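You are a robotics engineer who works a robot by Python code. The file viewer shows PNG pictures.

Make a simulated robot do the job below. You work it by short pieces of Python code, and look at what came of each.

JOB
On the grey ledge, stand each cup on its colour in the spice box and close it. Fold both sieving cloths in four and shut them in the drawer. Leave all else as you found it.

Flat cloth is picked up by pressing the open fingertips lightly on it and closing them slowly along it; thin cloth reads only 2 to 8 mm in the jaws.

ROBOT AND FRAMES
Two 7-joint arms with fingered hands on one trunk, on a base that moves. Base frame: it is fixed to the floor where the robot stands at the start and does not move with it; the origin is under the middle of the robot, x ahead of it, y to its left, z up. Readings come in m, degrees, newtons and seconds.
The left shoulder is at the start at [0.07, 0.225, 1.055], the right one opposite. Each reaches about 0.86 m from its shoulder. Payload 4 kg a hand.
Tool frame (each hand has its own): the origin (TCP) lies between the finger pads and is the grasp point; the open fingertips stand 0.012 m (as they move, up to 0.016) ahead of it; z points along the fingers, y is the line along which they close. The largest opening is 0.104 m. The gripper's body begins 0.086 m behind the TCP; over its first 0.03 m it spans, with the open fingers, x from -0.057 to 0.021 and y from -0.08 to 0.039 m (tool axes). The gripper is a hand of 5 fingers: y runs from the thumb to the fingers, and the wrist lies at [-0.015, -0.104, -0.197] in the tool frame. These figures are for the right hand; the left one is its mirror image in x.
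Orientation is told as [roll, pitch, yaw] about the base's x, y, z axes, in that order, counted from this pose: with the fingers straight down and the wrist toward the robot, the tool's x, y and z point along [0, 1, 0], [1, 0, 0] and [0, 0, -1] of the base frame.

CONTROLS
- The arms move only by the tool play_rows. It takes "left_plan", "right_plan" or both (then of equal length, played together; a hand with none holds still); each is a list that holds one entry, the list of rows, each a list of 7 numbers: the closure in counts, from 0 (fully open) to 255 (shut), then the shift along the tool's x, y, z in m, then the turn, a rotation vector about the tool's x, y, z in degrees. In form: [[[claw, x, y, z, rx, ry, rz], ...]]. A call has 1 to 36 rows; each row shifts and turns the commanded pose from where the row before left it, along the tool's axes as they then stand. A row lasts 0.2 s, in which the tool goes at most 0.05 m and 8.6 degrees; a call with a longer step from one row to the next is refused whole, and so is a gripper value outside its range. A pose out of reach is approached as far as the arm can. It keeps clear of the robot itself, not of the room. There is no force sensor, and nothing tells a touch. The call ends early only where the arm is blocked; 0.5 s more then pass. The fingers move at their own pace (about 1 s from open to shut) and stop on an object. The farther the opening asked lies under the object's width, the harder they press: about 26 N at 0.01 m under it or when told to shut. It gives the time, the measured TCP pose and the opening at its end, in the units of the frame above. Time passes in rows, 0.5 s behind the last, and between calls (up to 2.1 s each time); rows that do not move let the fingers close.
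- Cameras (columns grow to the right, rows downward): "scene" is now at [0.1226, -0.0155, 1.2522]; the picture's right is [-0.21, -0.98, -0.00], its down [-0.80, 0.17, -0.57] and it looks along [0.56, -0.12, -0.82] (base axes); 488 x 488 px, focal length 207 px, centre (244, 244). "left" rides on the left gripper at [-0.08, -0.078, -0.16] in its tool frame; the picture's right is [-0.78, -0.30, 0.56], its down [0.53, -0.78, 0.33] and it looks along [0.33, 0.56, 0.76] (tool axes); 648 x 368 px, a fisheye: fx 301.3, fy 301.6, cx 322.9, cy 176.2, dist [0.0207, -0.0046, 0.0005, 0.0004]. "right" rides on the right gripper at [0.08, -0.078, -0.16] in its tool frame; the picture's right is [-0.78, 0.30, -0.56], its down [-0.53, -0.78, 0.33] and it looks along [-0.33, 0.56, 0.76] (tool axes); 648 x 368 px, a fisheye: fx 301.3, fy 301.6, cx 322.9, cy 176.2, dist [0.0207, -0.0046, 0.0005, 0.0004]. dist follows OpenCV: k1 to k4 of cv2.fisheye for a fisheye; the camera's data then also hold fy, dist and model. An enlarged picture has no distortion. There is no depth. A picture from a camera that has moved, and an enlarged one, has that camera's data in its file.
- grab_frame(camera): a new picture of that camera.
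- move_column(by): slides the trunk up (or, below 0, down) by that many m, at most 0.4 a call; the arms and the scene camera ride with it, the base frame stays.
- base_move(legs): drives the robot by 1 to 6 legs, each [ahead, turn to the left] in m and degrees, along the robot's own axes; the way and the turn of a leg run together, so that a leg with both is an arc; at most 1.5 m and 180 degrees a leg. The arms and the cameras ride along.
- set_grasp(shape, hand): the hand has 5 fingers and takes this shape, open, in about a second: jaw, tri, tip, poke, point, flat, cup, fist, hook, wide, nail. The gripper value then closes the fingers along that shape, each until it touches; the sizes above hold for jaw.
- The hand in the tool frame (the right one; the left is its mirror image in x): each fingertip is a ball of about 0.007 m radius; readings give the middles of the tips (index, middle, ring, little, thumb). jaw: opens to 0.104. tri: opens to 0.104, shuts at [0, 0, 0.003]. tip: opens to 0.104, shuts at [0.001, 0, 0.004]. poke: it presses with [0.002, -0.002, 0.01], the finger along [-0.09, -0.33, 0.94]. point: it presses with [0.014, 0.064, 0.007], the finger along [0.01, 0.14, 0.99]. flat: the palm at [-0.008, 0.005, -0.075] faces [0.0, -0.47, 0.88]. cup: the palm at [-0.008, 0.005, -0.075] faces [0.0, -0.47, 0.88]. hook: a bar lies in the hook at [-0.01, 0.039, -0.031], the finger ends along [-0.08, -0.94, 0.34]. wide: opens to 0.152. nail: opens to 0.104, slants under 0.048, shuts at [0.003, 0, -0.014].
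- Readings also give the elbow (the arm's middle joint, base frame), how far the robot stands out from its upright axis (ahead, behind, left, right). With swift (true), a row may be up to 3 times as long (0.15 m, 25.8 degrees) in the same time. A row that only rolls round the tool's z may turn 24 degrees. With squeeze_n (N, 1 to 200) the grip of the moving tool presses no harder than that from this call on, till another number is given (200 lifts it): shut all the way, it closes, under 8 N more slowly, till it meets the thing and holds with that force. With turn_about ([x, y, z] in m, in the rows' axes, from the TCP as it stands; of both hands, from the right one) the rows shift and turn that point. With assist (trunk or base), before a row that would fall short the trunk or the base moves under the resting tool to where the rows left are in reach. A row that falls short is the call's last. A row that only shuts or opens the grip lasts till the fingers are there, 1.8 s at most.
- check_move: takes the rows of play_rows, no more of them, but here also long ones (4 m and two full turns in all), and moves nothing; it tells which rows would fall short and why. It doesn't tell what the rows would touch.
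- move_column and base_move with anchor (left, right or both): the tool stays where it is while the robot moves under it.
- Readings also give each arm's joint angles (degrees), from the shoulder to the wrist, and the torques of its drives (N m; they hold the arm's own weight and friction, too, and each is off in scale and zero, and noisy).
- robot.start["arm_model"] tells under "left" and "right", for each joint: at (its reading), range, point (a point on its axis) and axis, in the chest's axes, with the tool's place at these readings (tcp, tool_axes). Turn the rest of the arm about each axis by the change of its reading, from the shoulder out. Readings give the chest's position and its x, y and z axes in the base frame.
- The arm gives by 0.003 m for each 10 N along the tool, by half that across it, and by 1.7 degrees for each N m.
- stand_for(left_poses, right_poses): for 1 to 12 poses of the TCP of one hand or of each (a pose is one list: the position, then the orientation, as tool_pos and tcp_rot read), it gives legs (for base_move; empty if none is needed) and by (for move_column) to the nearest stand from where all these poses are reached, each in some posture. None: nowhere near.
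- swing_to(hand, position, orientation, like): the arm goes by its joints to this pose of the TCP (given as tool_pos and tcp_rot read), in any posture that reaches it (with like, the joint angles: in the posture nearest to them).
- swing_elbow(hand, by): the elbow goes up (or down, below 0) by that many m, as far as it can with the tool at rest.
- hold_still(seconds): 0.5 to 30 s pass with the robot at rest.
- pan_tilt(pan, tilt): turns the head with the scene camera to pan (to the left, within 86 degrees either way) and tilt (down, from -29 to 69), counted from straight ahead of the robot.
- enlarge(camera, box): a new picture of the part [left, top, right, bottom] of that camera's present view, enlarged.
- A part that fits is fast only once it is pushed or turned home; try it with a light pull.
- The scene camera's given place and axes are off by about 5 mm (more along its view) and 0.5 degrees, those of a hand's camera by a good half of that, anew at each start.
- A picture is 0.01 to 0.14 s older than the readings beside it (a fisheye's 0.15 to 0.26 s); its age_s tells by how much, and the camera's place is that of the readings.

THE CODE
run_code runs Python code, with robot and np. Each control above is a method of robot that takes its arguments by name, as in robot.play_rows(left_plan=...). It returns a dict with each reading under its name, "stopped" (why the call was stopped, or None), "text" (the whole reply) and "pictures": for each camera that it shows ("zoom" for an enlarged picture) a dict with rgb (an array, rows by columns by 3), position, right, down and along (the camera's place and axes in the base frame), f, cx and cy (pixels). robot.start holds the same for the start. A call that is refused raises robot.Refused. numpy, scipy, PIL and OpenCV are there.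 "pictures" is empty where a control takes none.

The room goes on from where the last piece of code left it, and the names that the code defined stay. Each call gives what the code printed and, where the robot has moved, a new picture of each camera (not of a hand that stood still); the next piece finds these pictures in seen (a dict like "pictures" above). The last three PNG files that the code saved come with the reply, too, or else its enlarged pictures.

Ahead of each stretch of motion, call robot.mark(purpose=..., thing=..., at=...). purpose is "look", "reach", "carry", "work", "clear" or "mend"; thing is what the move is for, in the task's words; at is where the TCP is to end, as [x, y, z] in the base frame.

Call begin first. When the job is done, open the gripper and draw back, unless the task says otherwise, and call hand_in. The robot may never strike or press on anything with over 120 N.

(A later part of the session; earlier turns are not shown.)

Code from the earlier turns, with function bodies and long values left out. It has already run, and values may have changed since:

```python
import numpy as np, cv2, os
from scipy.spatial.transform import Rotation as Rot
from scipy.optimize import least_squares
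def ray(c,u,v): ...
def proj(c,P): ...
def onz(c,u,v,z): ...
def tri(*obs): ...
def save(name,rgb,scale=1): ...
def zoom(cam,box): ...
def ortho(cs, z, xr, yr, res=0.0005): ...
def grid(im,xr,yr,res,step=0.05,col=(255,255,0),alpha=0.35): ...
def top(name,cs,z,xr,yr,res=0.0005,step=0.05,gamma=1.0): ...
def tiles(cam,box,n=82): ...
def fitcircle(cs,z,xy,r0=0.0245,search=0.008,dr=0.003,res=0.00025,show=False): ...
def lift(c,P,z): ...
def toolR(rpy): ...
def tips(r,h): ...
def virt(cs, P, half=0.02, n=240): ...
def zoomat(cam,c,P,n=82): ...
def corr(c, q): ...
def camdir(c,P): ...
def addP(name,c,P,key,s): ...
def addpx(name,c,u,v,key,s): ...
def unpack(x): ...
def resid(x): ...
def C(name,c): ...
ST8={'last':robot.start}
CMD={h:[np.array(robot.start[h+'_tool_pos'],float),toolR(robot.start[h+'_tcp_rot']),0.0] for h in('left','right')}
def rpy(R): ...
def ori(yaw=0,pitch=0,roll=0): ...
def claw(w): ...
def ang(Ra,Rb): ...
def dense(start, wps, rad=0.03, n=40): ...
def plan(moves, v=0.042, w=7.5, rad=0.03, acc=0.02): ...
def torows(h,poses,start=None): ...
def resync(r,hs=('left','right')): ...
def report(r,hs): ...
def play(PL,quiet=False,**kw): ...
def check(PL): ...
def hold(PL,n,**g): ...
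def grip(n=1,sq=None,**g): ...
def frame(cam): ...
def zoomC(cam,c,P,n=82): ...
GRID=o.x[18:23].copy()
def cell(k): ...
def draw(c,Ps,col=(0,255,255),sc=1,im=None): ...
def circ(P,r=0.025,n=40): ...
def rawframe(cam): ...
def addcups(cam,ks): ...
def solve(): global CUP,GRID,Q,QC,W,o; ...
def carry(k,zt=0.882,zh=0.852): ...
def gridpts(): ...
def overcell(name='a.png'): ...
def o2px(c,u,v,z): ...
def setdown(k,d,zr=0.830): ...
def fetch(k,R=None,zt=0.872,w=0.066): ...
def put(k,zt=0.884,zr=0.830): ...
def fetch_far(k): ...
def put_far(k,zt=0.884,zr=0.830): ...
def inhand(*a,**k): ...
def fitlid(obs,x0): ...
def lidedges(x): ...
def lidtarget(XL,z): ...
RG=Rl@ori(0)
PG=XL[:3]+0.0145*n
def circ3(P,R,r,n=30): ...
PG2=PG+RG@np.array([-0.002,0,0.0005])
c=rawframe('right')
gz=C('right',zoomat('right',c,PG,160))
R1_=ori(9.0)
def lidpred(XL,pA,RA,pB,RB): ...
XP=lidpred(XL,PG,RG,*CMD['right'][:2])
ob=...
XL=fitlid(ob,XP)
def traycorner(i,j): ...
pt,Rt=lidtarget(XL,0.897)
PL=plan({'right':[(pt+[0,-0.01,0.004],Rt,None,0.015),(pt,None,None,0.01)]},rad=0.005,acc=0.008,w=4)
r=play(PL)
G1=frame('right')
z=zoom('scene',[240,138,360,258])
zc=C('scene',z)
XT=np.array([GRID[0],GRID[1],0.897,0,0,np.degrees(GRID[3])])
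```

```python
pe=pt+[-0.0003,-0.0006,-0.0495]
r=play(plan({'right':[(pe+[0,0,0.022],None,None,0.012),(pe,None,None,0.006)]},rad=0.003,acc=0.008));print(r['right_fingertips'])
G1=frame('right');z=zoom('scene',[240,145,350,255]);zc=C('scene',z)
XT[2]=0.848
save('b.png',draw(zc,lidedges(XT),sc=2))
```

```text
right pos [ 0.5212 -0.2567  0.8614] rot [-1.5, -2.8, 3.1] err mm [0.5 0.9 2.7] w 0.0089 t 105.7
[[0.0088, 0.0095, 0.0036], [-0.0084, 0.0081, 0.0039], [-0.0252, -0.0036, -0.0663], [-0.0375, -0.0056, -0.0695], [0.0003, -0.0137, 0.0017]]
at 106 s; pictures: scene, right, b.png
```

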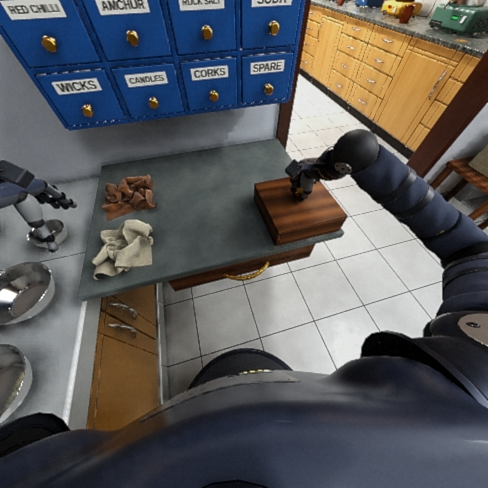

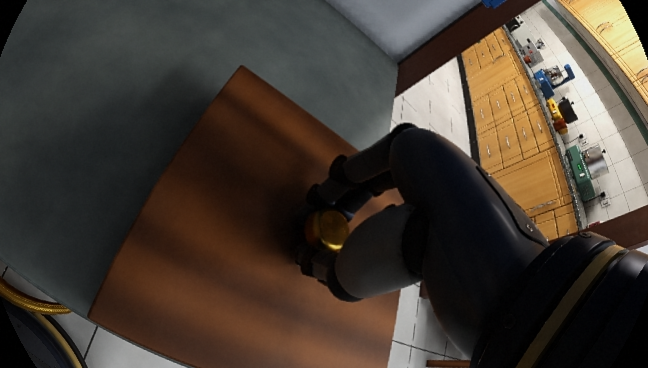

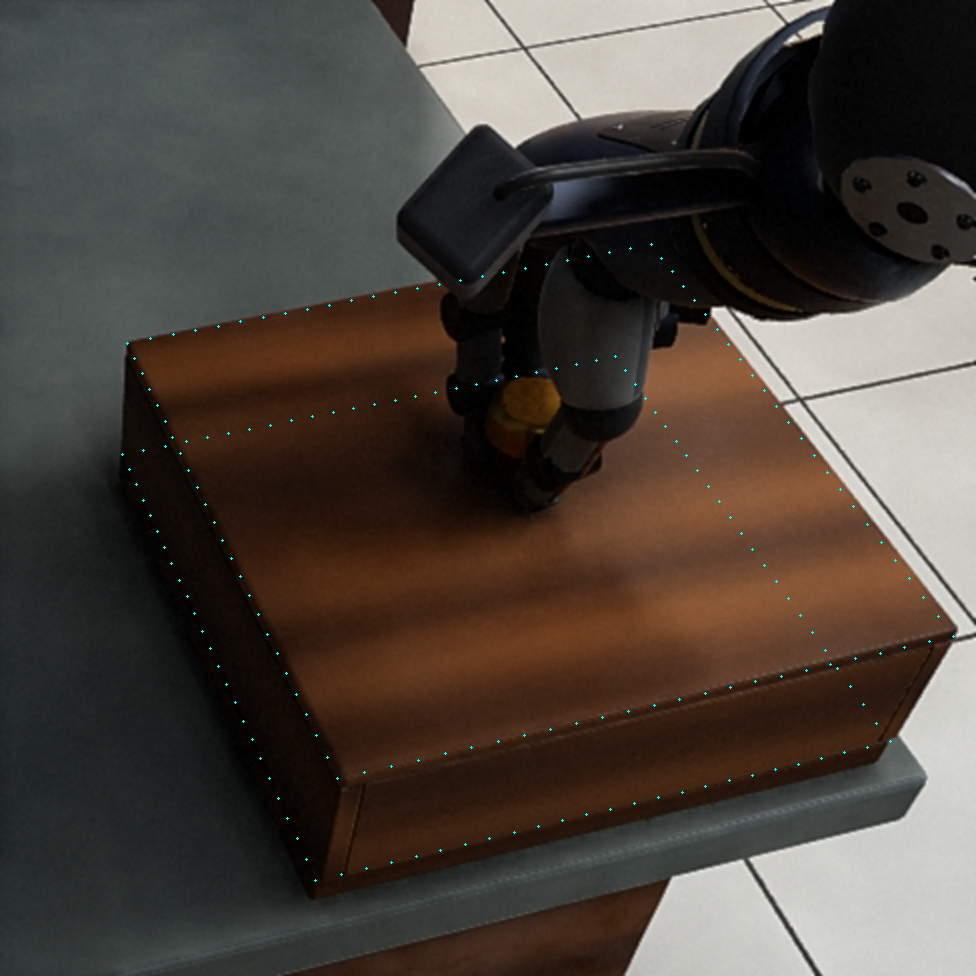

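```python
robot.mark(purpose='clear',thing='spice box lid',at=[0.51,-0.25,0.92])
p,R,_=CMD['right']
play({'right':[(p+[0,0,0.003],R,claw(0.03)),(p+[0,0,0.0045],R,claw(0.056)),(p+[0,0,0.005],R,claw(0.06)),(p+[0,0,0.008],R,claw(0.06))]+[(p+[0,0,dz],R,claw(0.06)) for dz in (0.02,0.04,0.055,0.06)]})
L1=frame('left');S3=frame('scene')
ZA=C('left',zoom('left',[350,110,560,320]));ZB=C('left',zoom('left',[290,15,445,170]))
ZC=C('scene',zoom('scene',[75,170,190,285]))
save('a.png',ZA['rgb'],1.5);save('b.png',ZB['rgb'],1.5);save('c.png',ZC['rgb'],2)
```

```text
right pos [ 0.521 -0.257  0.919] rot [-1.4, -2.7, 3.1] err mm [0.3 0.6 0.3] w 0.0601 t 108.6
at 109 s; pictures: scene, right, a.png, b.png, c.png
```

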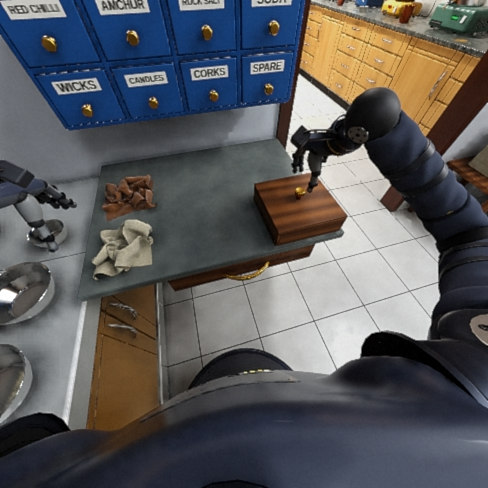

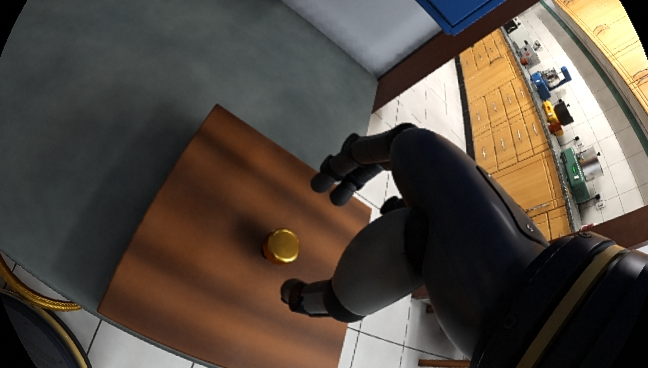

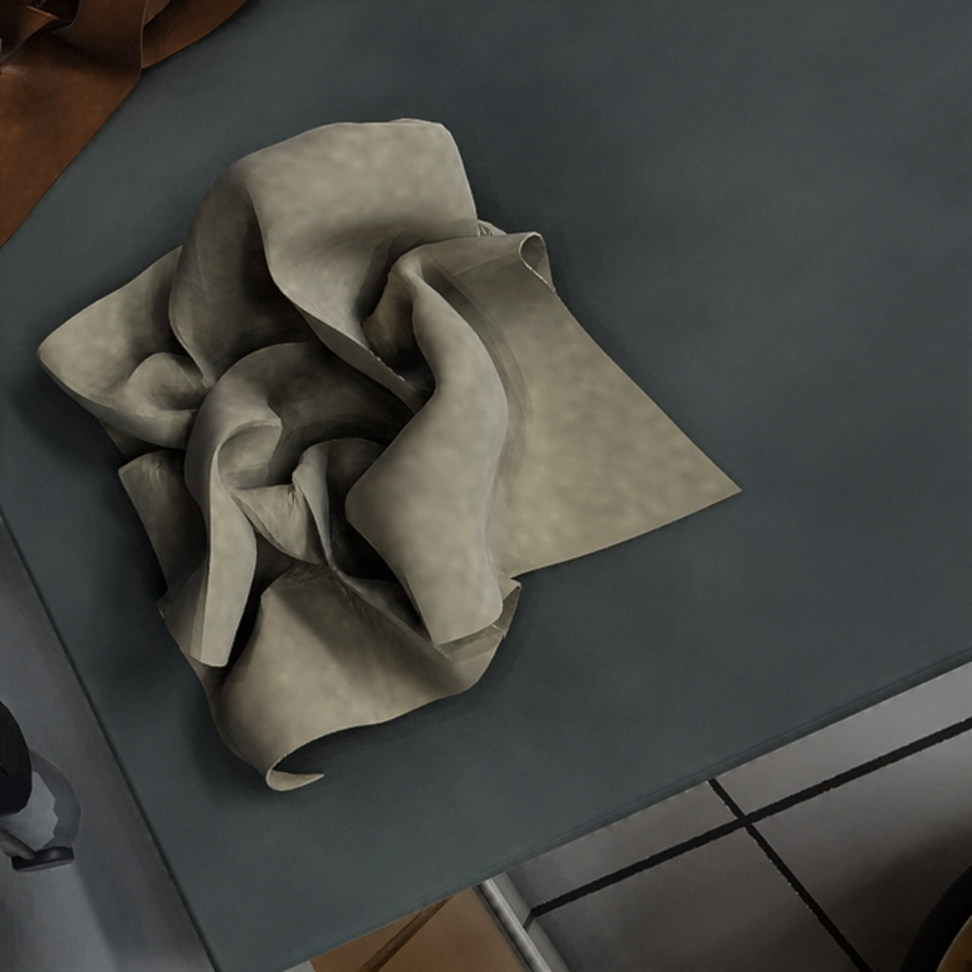

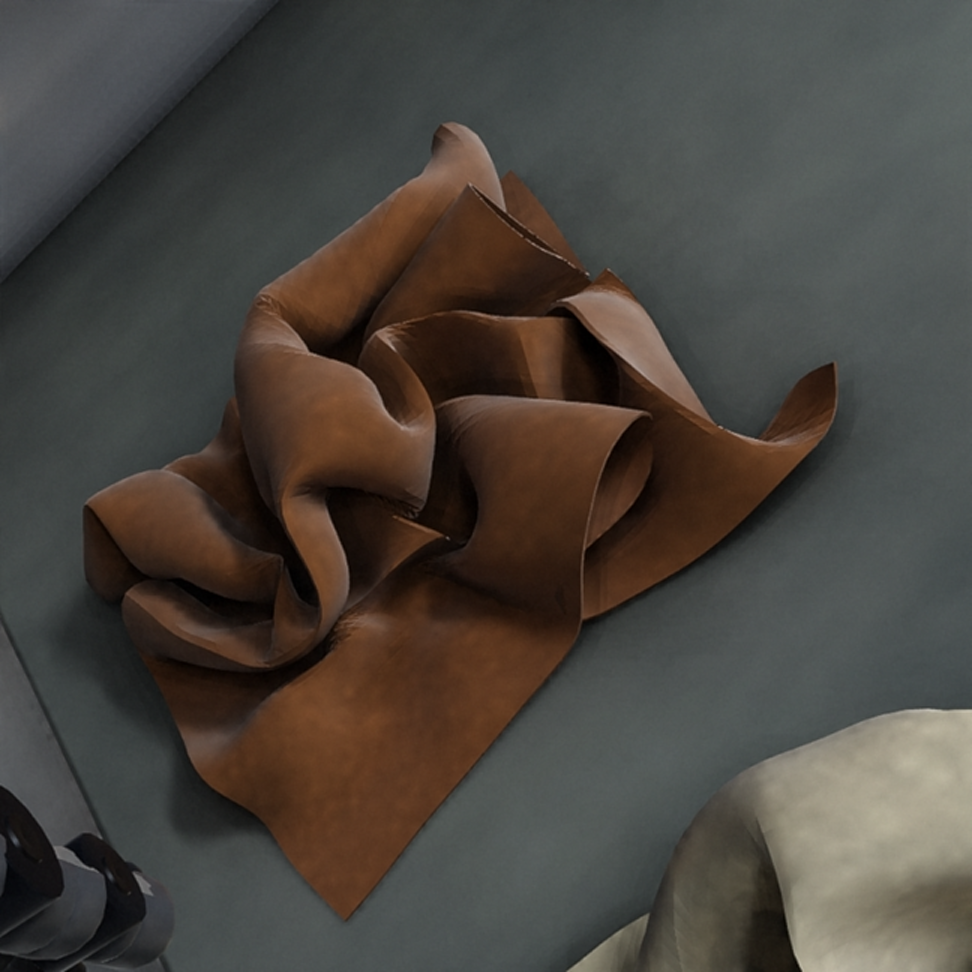

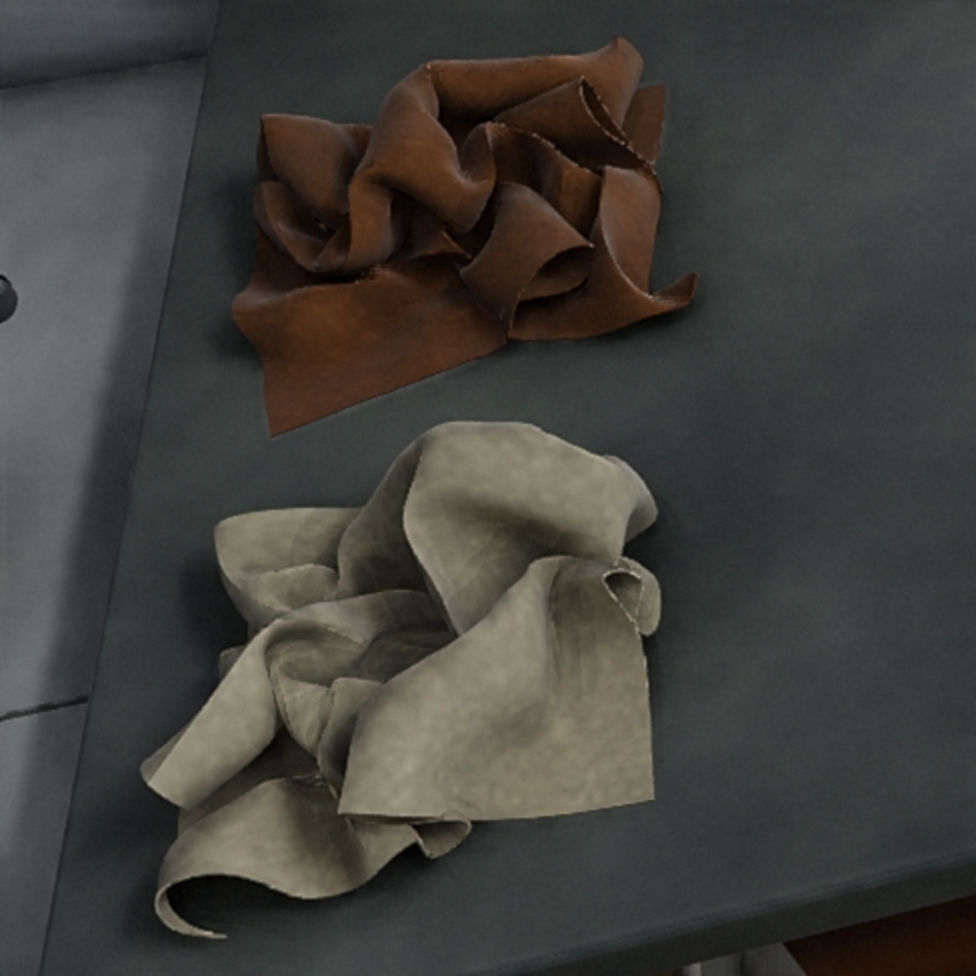

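```python
def trace(prs,ca,sa,cb,sb):
    P=[]
    for (u,v),(u2,v2) in prs:
        X,e=tri((ca,u/sa,v/sa),(cb,u2/sb,v2/sb));P.append(X);print(X,e)
    P=np.array(P);print('length',np.linalg.norm(np.diff(P,axis=0),axis=1).sum());return P
print('beige')
PB=trace([((742,490),(654,799)),((510,577),(470,820)),((432,645),(338,812)),((520,585),(471,825)),((503,637),(432,857)),((490,660),(418,838)),((400,716),(330,895)),((320,738),(215,875)),((268,770),(163,892)),((280,790),(180,930)),((324,775),(228,937))],ZA,1.5,ZC,2)
print('brown')
PW=trace([((346,919),(271,436)),((582,625),(507,345)),((600,470),(528,280)),((652,415),(592,247)),((588,545),(525,299)),((584,618),(509,338)),((700,555),(600,335)),((825,440),(690,305)),((835,362),(696,272))],ZB,1.5,ZC,2)
print('brown far right',tri((ZB,512/1.5,171/1.5),(ZC,666/2,84/2)))
print('beige tops',tri((ZA,245/1.5,165/1.5),(ZC,420/2,440/2)),tri((ZA,535/1.5,235/1.5),(ZC,610/2,573/2)),tri((ZA,225/1.5,665/1.5),(ZC,142/2,770/2)))
top('a.png',[S3,ZC],0.788,(0.38,0.85),(0.08,0.38),0.0005,0.02,0.7)
top('b.png',[L1,ZA,ZB],0.788,(0.38,0.85),(0.08,0.38),0.0005,0.02,0.7)
```

```text
beige
[0.4273 0.1649 0.7859] [0.0001, 0.0001]
[0.4304 0.2189 0.7871] [0.0001, 0.0001]
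[0.4204 0.2414 0.8173] [0.0004, 0.0004]
[0.4277 0.218  0.7882] [0.0002, 0.0002]
[0.4186 0.2282 0.7884] [0.0002, 0.0002]
[0.4166 0.2303 0.7992] [0.004, 0.004]
[0.4124 0.2593 0.7855] [0.0019, 0.0019]
[0.4121 0.2772 0.8089] [0.0, 0.0]
[0.4106 0.2928 0.8066] [0.0007, 0.0007]
[0.4063 0.2961 0.7915] [0.0009, 0.0009]
[0.4057 0.2859 0.7846] [0.0003, 0.0003]
length 0.2618813043400313
brown
[0.6087 0.3064 0.785 ] [0.0002, 0.0002]
[0.6355 0.2262 0.7886] [0.0011, 0.0011]
[0.6373 0.2061 0.8196] [0.0041, 0.0041]
[0.6557 0.1893 0.8099] [0.0001, 0.0001]
[0.643  0.2152 0.8017] [0.0005, 0.0005]
[0.6357 0.2247 0.7909] [0.0005, 0.0005]
[0.6399 0.1964 0.7811] [0.0004, 0.0004]
[0.6434 0.1623 0.7854] [0.0012, 0.0012]
[0.6445 0.1546 0.8012] [0.0001, 0.0001]
length 0.2769578151534676
brown far right (array([0.7807, 0.1767, 0.7859]), [0.0, 0.0])
beige tops (array([0.5365, 0.217 , 0.848 ]), [0.0038, 0.0038]) (array([0.4932, 0.1689, 0.8189]), [0.0013, 0.0013]) (array([0.4315, 0.2836, 0.8382]), [0.0004, 0.0004])
at 109 s; pictures: a.png, b.png
```

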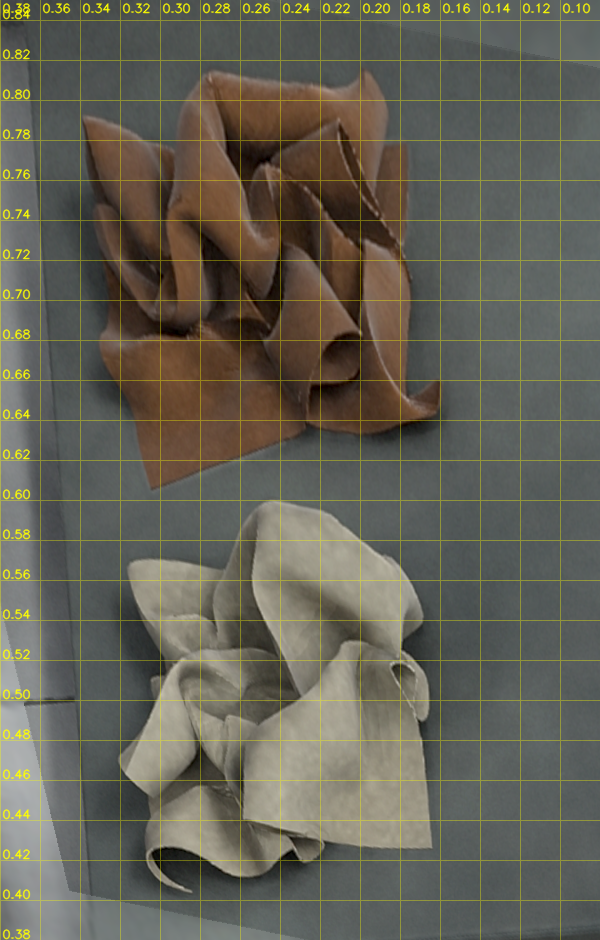

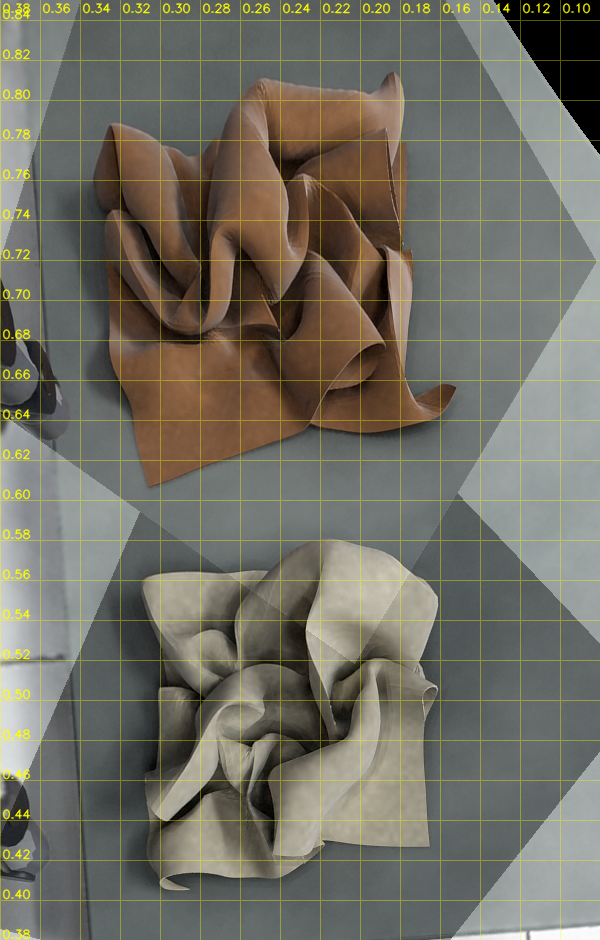

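```python
AM=robot.start['arm_model']
def fk(h,q):
    m=AM[h];R=np.eye(3);t=np.zeros(3);pts=[]
    for a,p,q0,qi in zip(m['axis'],m['point'],m['at'],q):
        a=np.array(a);p=np.array(p);pts.append(R@p+t)
        Ri=Rot.from_rotvec(a/np.linalg.norm(a)*np.radians(qi-q0)).as_matrix()
        t=R@(p-Ri@p)+t;R=R@Ri
    return R@np.array(m['tcp'])+t,R@np.array(m['tool_axes']).T,np.array(pts)
r=ST8['last'];p,R,pts=fk('right',r['right_joint angles']);print(p+r['chest position'],rpy(R),r['right_tool_pos'])
def ik(h,P,R,chest,q0=None):
    lo,hi=np.array(AM[h]['range']).T;q0=np.array(AM[h]['at'] if q0 is None else q0,float)
    def f(q):
        p,S,_=fk(h,q);m=np.minimum(q-lo,hi-q)
        return np.r_[(p+chest-P)*1000,Rot.from_matrix(S.T@R).as_rotvec(degrees=True)*3,0.03*np.maximum(0,20-m),0.002*(q-q0)]
    s=least_squares(f,np.clip(q0,lo+1,hi-1),bounds=(lo,hi),max_nfev=60)
    return s.x,np.linalg.norm(s.fun[:6]),np.min(np.minimum(s.x-lo,hi-s.x)),fk(h,s.x)[2][3]+chest
tests=[('right',[0.44,0.18,0.796],ori(45)),('right',[0.43,-0.06,0.796],ori(45)),('right',[0.42,-0.05,1.07],ori(45,-25)),('right',[0.36,-0.05,0.95],ori(45,-10)),('right',[0.62,-0.05,0.92],ori(45)),('right',[0.645,0.175,0.796],ori(45)),
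       ('left',[0.42,0.2,0.796],ori(-45)),('left',[0.42,0.2,1.07],ori(-45,-25)),('left',[0.36,0.2,0.95],ori(-45,-10)),('left',[0.62,0.2,0.92],ori(-45)),('left',[0.63,0.29,0.796],ori(-30))]
for ch in ([0,0,1.055],[0,0,1.2],[0,0,1.3],[-0.08,0,1.2]):
    print('chest',ch)
    for h,P,R in tests:
        q,e,m,el=ik(h,np.array(P),R,np.array(ch),r[h+'_joint angles']);print('  ',h,P,'err %.1f margin %.0f'%(e,m),np.round(q),np.round(el,2))
```

```text
[ 0.521  -0.2569  0.9189] [-1.4224 -2.6989  3.0392] [0.521, -0.257, 0.919]
chest [0, 0, 1.055]
   right [0.44, 0.18, 0.796] err 0.0 margin 24 [ 70.   1. -82.  99.  43. -76.  51.] [ 0.38 -0.21  0.95]
   right [0.43, -0.06, 0.796] err 0.0 margin 15 [ 43.  36. -50. 129.  47. -83.  25.] [ 0.27 -0.41  0.86]
   right [0.42, -0.05, 1.07] err 0.0 margin 9 [ 71.  33. -30. 135.  68. -91.  38.] [ 0.34 -0.4   0.98]
   right [0.36, -0.05, 0.95] err 6.5 margin 0 [ 64.  34. -42. 144.  66. -97.  45.] [ 0.33 -0.4   0.94]
   right [0.62, -0.05, 0.92] err 0.0 margin 32 [ 72.  22. -50.  85.  64. -83.   5.] [ 0.37 -0.33  0.97]
   right [0.645, 0.175, 0.796] err 0.0 margin 14 [ 80.  -9. -82.  46.  69. -53.  12.] [ 0.39 -0.15  1.  ]
   left [0.42, 0.2, 0.796] err 0.0 margin 12 [ 21.  55. -21. 132.  64. -76.   4.] [0.16 0.49 0.88]
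   left [0.42, 0.2, 1.07] err 0.0 margin 13 [ 50.  46.   3. 131.  87. -94.  14.] [0.26 0.46 0.93]
   left [0.36, 0.2, 0.95] err 3.4 margin 0 [ 30.  51.   6. 144.  86. -96.  15.] [0.19 0.48 0.89]
   left [0.62, 0.2, 0.92] err 0.0 margin 26 [ 63.  34. -34.  86.  68. -89. -11.] [0.33 0.4  0.95]
   left [0.63, 0.29, 0.796] err 0.0 margin 39 [ 45.  40. -27.  85.  59. -76. -11.] [0.27 0.43 0.89]
chest [0, 0, 1.2]
   right [0.44, 0.18, 0.796] err 0.0 margin 22 [ 41.  -1. -73.  88.  20. -68.  33.] [ 0.29 -0.2   0.96]
   right [0.43, -0.06, 0.796] err 0.0 margin 27 [ 29.  37. -59. 117.  32. -62.  20.] [ 0.21 -0.41  0.97]
   right [0.42, -0.05, 1.07] err 0.0 margin 0 [ 44.  42. -38. 144.  47. -73.  32.] [ 0.26 -0.44  1.03]
   right [0.36, -0.05, 0.95] err 7.1 margin 0 [ 23.  32. -39. 144.  35. -86.  21.] [ 0.19 -0.39  0.94]
   right [0.62, -0.05, 0.92] err 0.0 margin 45 [ 56.  22. -51.  84.  54. -70.   0.] [ 0.33 -0.34  1.04]
   right [0.645, 0.175, 0.796] err 0.0 margin 4 [ 67. -19. -84.  22.  71. -38.  -3.] [ 0.35 -0.1   1.08]
   left [0.42, 0.2, 0.796] err 0.0 margin 25 [ 10.  55. -35. 119.  50. -53.  -2.] [0.12 0.49 1.01]
   left [0.42, 0.2, 1.07] err 0.0 margin 5 [ 13.  40.  13. 139.  75. -81.  -4.] [0.14 0.44 0.96]
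   left [0.36, 0.2, 0.95] err 3.0 margin 0 [-11.  64.   2. 144.  65. -58.   3.] [0.06 0.52 1.06]
   left [0.62, 0.2, 0.92] err 0.0 margin 39 [ 47.  34. -33.  85.  62. -76. -18.] [0.29 0.4  1.02]
   left [0.63, 0.29, 0.796] err 0.0 margin 56 [ 35.  36. -30.  74.  57. -59. -20.] [0.24 0.41 0.99]
chest [0, 0, 1.3]
   right [0.44, 0.18, 0.796] err 0.0 margin 20 [ 35.  -3. -77.  73.  15. -53.  33.] [ 0.26 -0.19  1.04]
   right [0.43, -0.06, 0.796] err 0.0 margin 42 [ 23.  34. -63. 102.  27. -48.  16.] [ 0.19 -0.4   1.04]
   right [0.42, -0.05, 1.07] err 0.0 margin 4 [ 27.  46. -45. 140.  31. -56.  28.] [ 0.19 -0.45  1.09]
   right [0.36, -0.05, 0.95] err 0.0 margin 8 [ 20.  44. -58. 136.  19. -61.  30.] [ 0.17 -0.44  1.07]
   right [0.62, -0.05, 0.92] err 0.0 margin 43 [ 48.  20. -52.  76.  50. -60.  -6.] [ 0.31 -0.32  1.1 ]
   right [0.645, 0.175, 0.796] err 27.5 margin 0 [ 57. -23. -90.  10.  79. -22. -13.] [ 0.32 -0.08  1.14]
   left [0.42, 0.2, 0.796] err 0.0 margin 40 [  6.  47. -38. 104.  47. -43. -11.] [0.11 0.46 1.07]
   left [0.42, 0.2, 1.07] err 0.0 margin 8 [ 15.  87. -36. 136.  59. -17.  15.] [0.09 0.55 1.27]
   left [0.36, 0.2, 0.95] err 0.0 margin 9 [ -1.  75. -34. 135.  41. -32.  17.] [0.08 0.54 1.2 ]
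   left [0.62, 0.2, 0.92] err 0.0 margin 51 [ 39.  31. -35.  78.  60. -64. -25.] [0.26 0.39 1.09]
   left [0.63, 0.29, 0.796] err 0.0 margin 51 [ 32.  28. -28.  57.  57. -48. -34.] [0.24 0.37 1.06]
chest [-0.08, 0, 1.2]
   right [0.44, 0.18, 0.796] err 0.0 margin 21 [ 60.  -2. -88.  71.  39. -52.  38.] [ 0.28 -0.2   1.04]
   right [0.43, -0.06, 0.796] err 0.0 margin 43 [ 45.  35. -69. 101.  44. -54.  17.] [ 0.19 -0.4   1.01]
   right [0.42, -0.05, 1.07] err 0.0 margin 16 [ 48.  39. -39. 128.  51. -66.  22.] [ 0.2  -0.42  1.04]
   right [0.36, -0.05, 0.95] err 0.0 margin 13 [ 39.  39. -49. 131.  42. -73.  25.] [ 0.17 -0.42  1.  ]
   right [0.62, -0.05, 0.92] err 0.0 margin 35 [ 63.  12. -47.  58.  56. -67. -15.] [ 0.29 -0.28  1.06]
   right [0.645, 0.175, 0.796] err 45.8 margin 0 [ 68. -23. -90.   8.  89. -26. -18.] [ 0.26 -0.08  1.09]
   left [0.42, 0.2, 0.796] err 0.0 margin 40 [ 24.  47. -39. 104.  57. -56. -10.] [0.1  0.46 0.99]
   left [0.42, 0.2, 1.07] err 0.0 margin 20 [ 26.  53.  -8. 124.  77. -64.  -4.] [0.1  0.49 1.03]
   left [0.36, 0.2, 0.95] err 0.0 margin 13 [ 16.  62. -20. 131.  66. -59.   2.] [0.05 0.51 1.05]
   left [0.62, 0.2, 0.92] err 0.0 margin 41 [ 58.  23. -32.  59.  60. -74. -32.] [0.26 0.34 1.05]
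   left [0.63, 0.29, 0.796] err 0.0 margin 42 [ 51.  24. -29.  44.  57. -56. -35.] [0.24 0.35 1.02]
at 109 s; pictures: none, as the robot has not moved
```

```python
robot.mark(purpose='reach',thing='beige sieving cloth',at=[0.44,0.18,0.796])
r=robot.move_column(by=0.15,anchor='both');print(r['stopped'])
r=robot.base_move(legs=[[-0.10,0]]);print(r['stopped'])
r=robot.set_grasp(shape='tri',hand='left');print(r['text']);ST8['last']=r
resync(r)
S4=frame('scene');ZC=C('scene',zoom('scene',[90,160,350,290]))
top('a.png',[S4,ZC],0.786,(0.33,0.92),(-0.42,0.38),0.0007,0.05,0.7)
```

```text
None
None
clock: 113.9
left_tool_pos: [0.3708, 0.3003, 0.9299]
left_tcp_rot: [0.0, 0.0, 0.0]
left_grip_width: 0.102
left_shape: tri
left_fingertips: [[-0.01, 0.0577, 0.0034], [0.0085, 0.059, 0.0047], [0.0246, -0.007, -0.0527], [0.0366, -0.0087, -0.0558], [-0.0002, -0.0595, 0.0023]]
left_joint angles: [15.4, 58.4, -17.1, 127.7, 41.2, -80.6, 40.7]
left_joint torques: [8.37, 8.21, 6.62, 3.41, -0.52, 0.61, -0.01]
left_elbow: [0.036, 0.503, 1.036]
right_tool_pos: [0.422, -0.2565, 0.9188]
right_tcp_rot: [-1.4, -2.7, 3.1]
right_grip_width: 0.0601
right_shape: tri
right_fingertips: [[0.0088, 0.0368, 0.0037], [-0.0092, 0.0373, 0.0042], [-0.0254, -0.007, -0.0547], [-0.036, -0.0077, -0.0605], [-0.0001, -0.0379, 0.0028]]
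right_joint angles: [32.9, 54.3, -38.0, 120.3, 35.7, -76.9, 44.2]
right_joint torques: [10.66, 6.34, 6.41, 3.19, -0.32, 0.54, -0.01]
right_elbow: [0.094, -0.486, 1.041]
trunk travel left (down, up): [-0.697, 0.243]
robot x, y, heading: [-0.0981, 0.0033, 0.3]
stands out: [0.59, 0.27, 0.58, 0.57]
chest position: [-0.0993, 0.0, 1.2024]
chest axes: [[1.0, 0.0004, -0.0001], [-0.0004, 1.0, 0.0], [0.0001, 0.0, 1.0]]
head pan, tilt: [-12.2, 55.1]
at 114 s; pictures: scene, right, left, a.png
```

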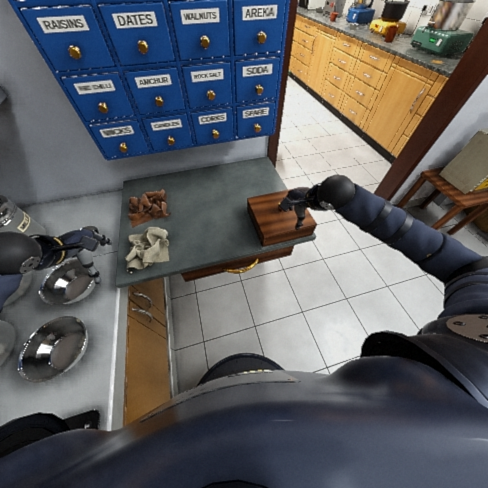

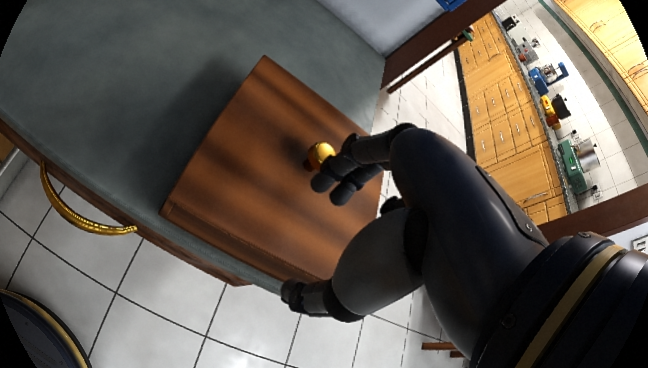

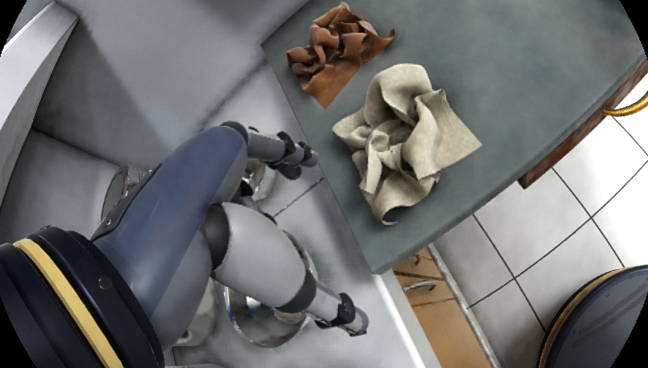

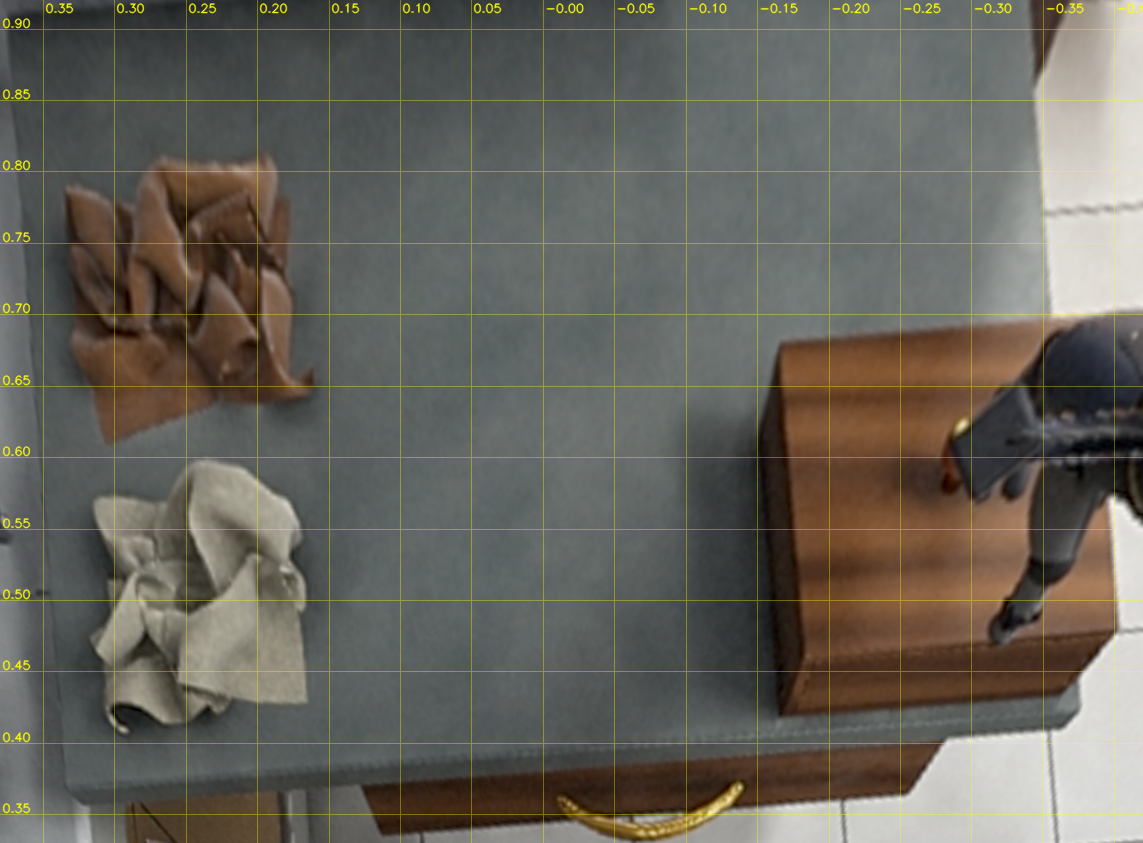

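```python
def dirv(a): return np.array([np.cos(np.radians(a)),np.sin(np.radians(a)),0])
def look(cam,P,n=160,name=None,gamma=0.7,sc=1):
    c=rawframe(cam);z=C(cam,zoomat(cam,c,P,n))
    if name: save(name,255*(z['rgb']/255.)**gamma,sc)
    return z
ZP=0.7955
cr=np.array([0.4275,0.165,0]);PR=cr+0.025*dirv(45);PR[2]=ZP;RR=ori(45,-1.5)
robot.mark(purpose='reach',thing='beige sieving cloth',at=PR.tolist())
PL=plan({'right':[([0.43,-0.1,0.91],ori(20),claw(0.05)),(PR+[0,-0.01,0.06],RR,claw(0.036)),(PR+[0,0,0.012],None,None,0.02),(PR,None,None,0.006)]},rad=0.03);check(PL)
r=play(PL);print(r['right_fingertips'])
look('right',PR,170,'a.png');look('left',PR,110,'b.png')
```

```text
16 rows: every row is in reach
right fingertips at the last pose, as now bent (base frame): [[0.466, 0.215, 0.792], [0.478, 0.202, 0.792], [0.457, 0.159, 0.85], [0.464, 0.15, 0.856], [0.419, 0.156, 0.791]]
  right pos [0.4454 0.1829 0.7974] rot [0.1, -1.5, 45.0] err mm [0.2 0.2 1.9] w 0.0366 t 117.5
[[0.0077, 0.0247, 0.0042], [-0.0091, 0.0249, 0.0039], [-0.0242, -0.007, -0.0551], [-0.0362, -0.0087, -0.062], [0.0, -0.0251, 0.0029]]
at 118 s; pictures: scene, right, a.png, b.png
```

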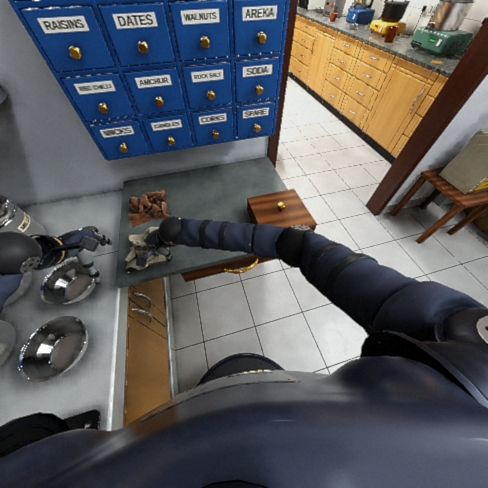

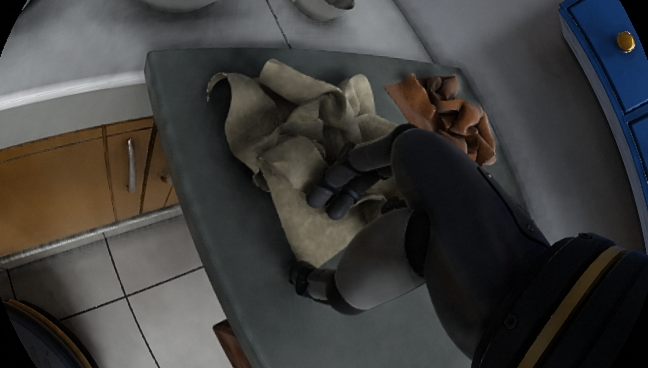

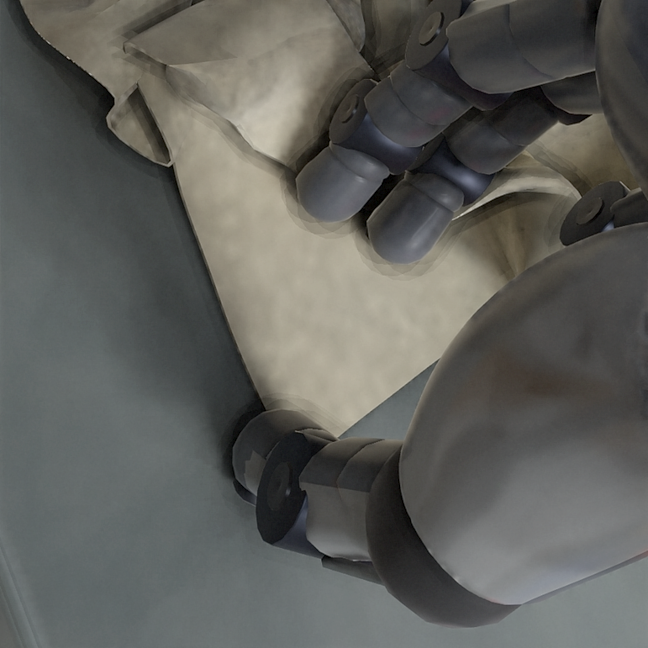

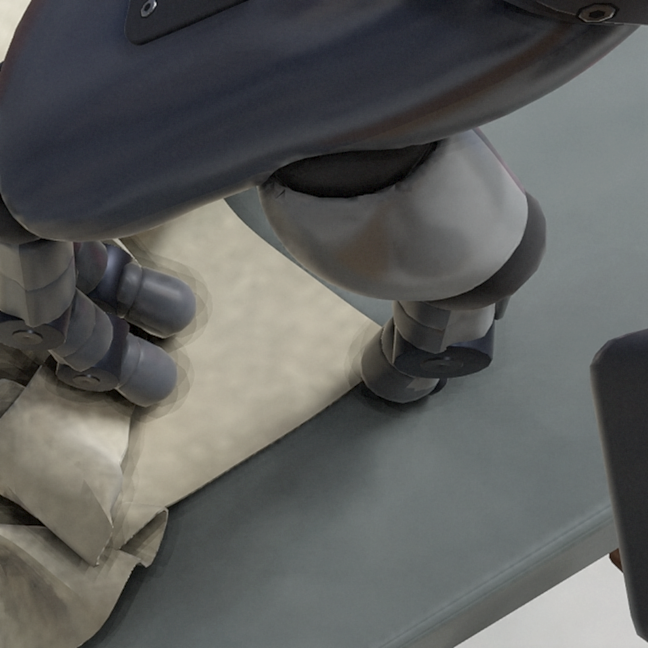

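```python
def pinch(hs,sq=15,step=0.007):
    w0=max(0.104*(1-CMD[h][2]/255) for h in hs);n=int(np.ceil(w0/step))
    PL={h:[(CMD[h][0],CMD[h][1],CMD[h][2]+(255-CMD[h][2])*(k+1)/n) for k in range(n)] for h in hs}
    r=play(PL,squeeze_n=sq)
    for h in hs: print(h,r[h+'_fingertips'])
    return r
r=pinch(['right'])
look('right',PR,150,'a.png');look('left',PR,100,'b.png')
```

```text
right pos [0.4454 0.183  0.7961] rot [0.1, -1.5, 45.0] err mm [0.2 0.3 0.6] w 0.0086 t 119.9
right [[0.008, 0.0102, 0.0033], [-0.0088, 0.0088, 0.0021], [-0.0254, -0.0064, -0.0652], [-0.0368, -0.0056, -0.0701], [0.0005, -0.0019, 0.0002]]
at 120 s; pictures: scene, right, a.png, b.png
```

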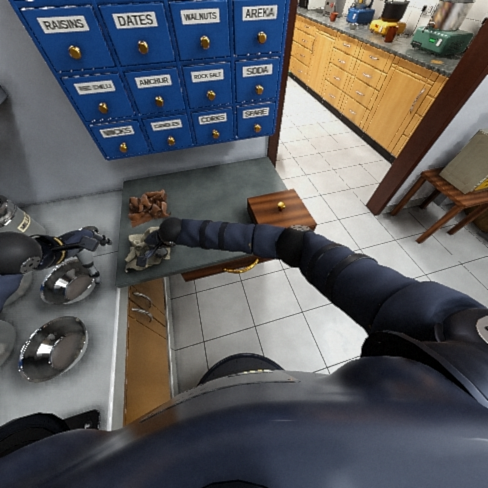

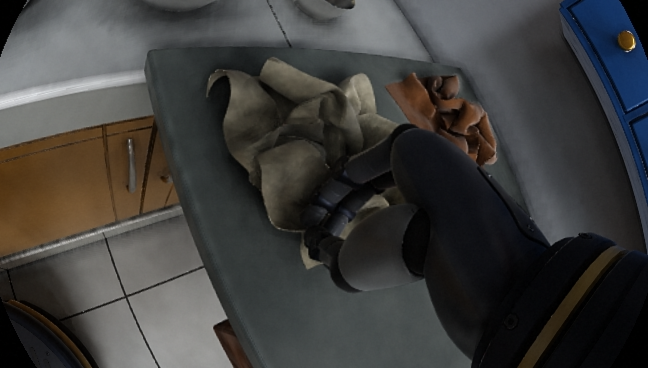

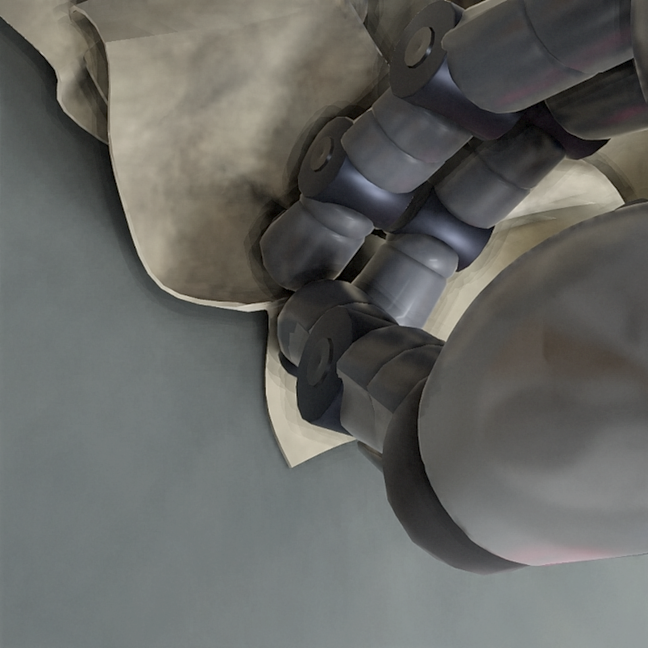

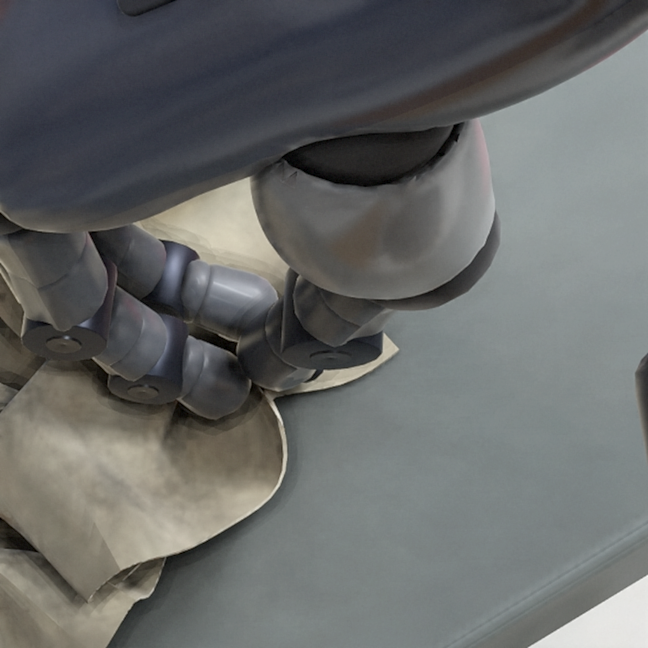

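```python
robot.mark(purpose='work',thing='beige sieving cloth',at=[0.44,-0.06,0.83])
r=play(plan({'right':[(PR+[0,0,0.02],None,None,0.015),(PR+[0,-0.04,0.075],None,None,0.025)]},rad=0.015));print(r['right_fingertips'])
P=CMD['right'][0]
look('right',P,200,'a.png');look('left',P+[0,0.05,-0.04],200,'b.png');look('scene',P+[0,0.05,-0.04],82,'c.png',sc=1.5)
```

```text
right pos [0.4449 0.1424 0.8702] rot [0.1, -1.5, 45.0] err mm [-0.3 -0.3 -0.3] w 0.0063 t 121.6
[[0.0078, 0.0093, 0.0028], [-0.0095, 0.0076, 0.0016], [-0.0245, -0.0048, -0.0662], [-0.0368, -0.0056, -0.0701], [0.0002, -0.0008, 0.0001]]
at 122 s; pictures: scene, right, a.png, b.png, c.png
```

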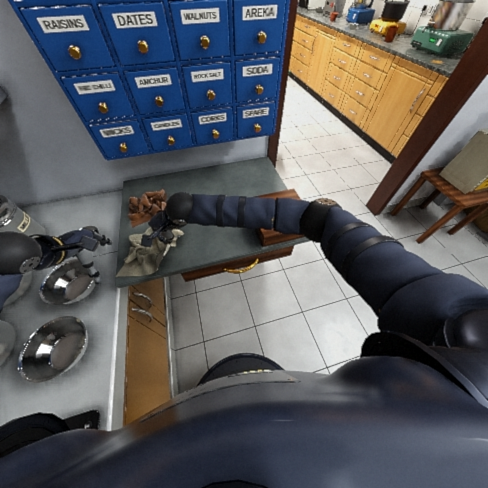

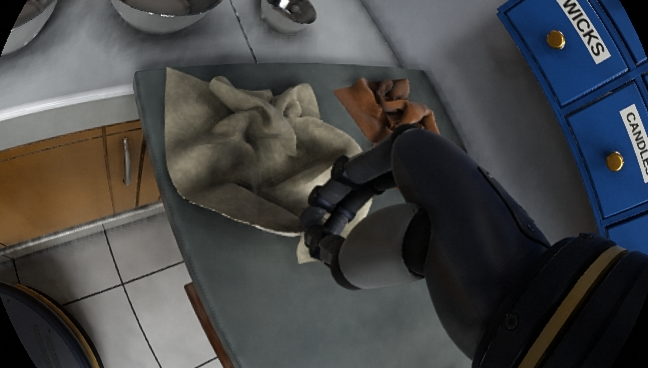

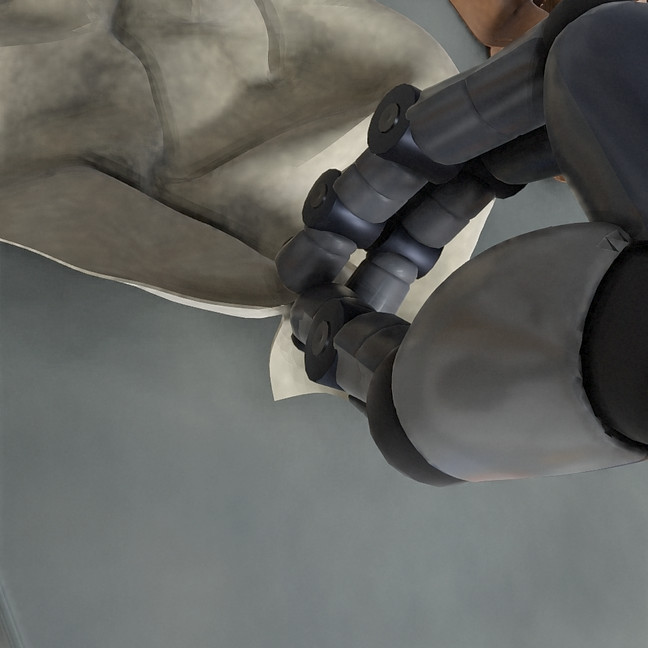

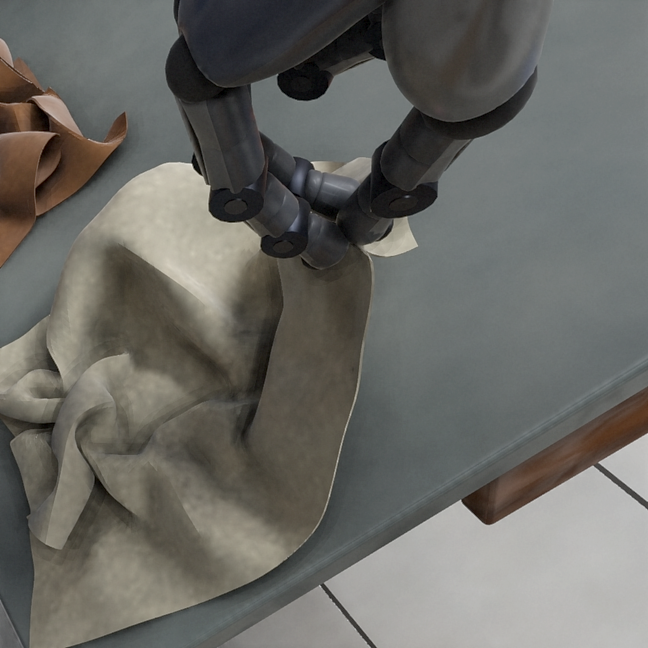

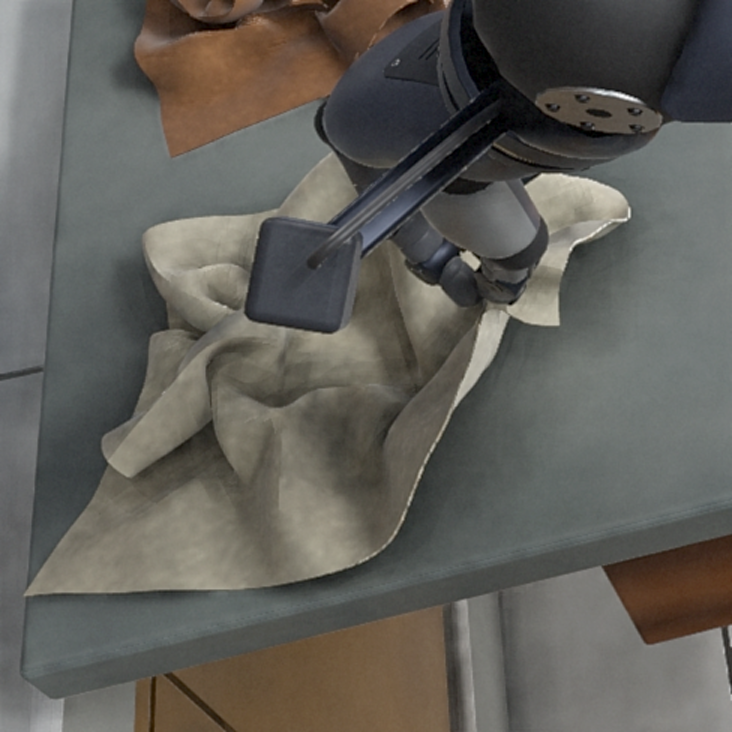

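```python
P=np.array([0.41,0.31,0.786])
zl=look('left',P,140);zr=look('right',P,110);zs=look('scene',P,82)
xr=(0.35,0.51);yr=(0.21,0.37)
save('a.png',np.hstack([top(None,[c],0.786,xr,yr,0.0004,0.02,0.7) for c in (zl,zr,zs)]))
```

```text
at 122 s; pictures: a.png
```

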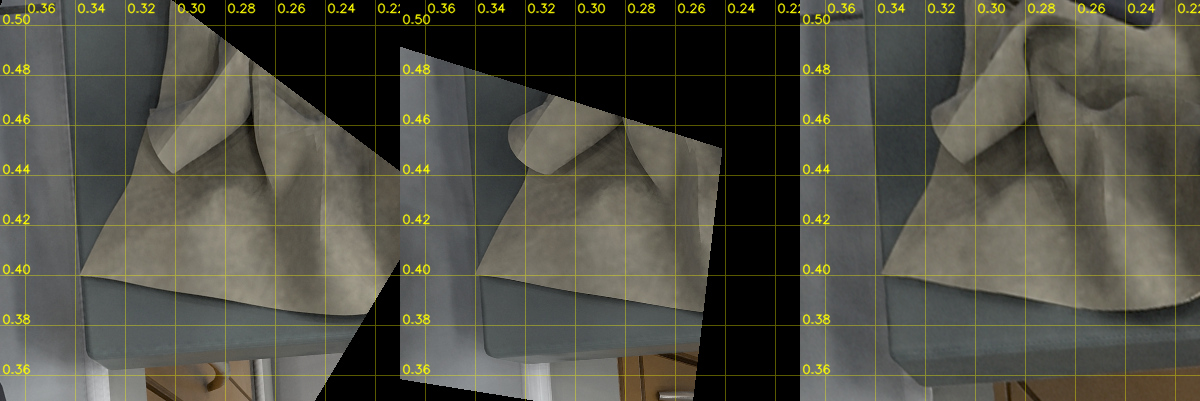

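```python
PLt=np.array([0.4135,0.3115,0.7955]);RLt=ori(-48,-1.5)
robot.mark(purpose='reach',thing='beige sieving cloth',at=PLt.tolist())
PL=plan({'left':[(PLt+[0,0,0.045],RLt,claw(0.036)),(PLt+[0,0,0.012],None,None,0.02),(PLt,None,None,0.006)]},rad=0.02);check(PL)
r=play(PL);look('left',PLt,170,'a.png')
r=pinch(['left'])
look('left',PLt,170,'b.png');look('right',PLt,100,'c.png')
```

```text
12 rows: every row is in reach
left fingertips at the last pose, as now bent (base frame): [[0.446, 0.262, 0.794], [0.46, 0.273, 0.793], [0.427, 0.334, 0.85], [0.434, 0.342, 0.856], [0.374, 0.356, 0.792]]
  left pos [0.414  0.311  0.7974] rot [0.0, -1.5, -48.1] err mm [ 0.5 -0.5  1.9] w 0.0356 t 124.6
  left pos [0.4136 0.311  0.7962] rot [-0.1, -1.5, -48.1] err mm [ 0.1 -0.5  0.7] w 0.0106 t 126.6
left [[-0.0077, 0.0102, 0.0028], [0.0103, 0.0086, 0.0008], [0.0252, -0.0049, -0.066], [0.0372, -0.0047, -0.0702], [-0.0019, -0.003, -0.0008]]
at 127 s; pictures: scene, left, a.png, b.png, c.png
```

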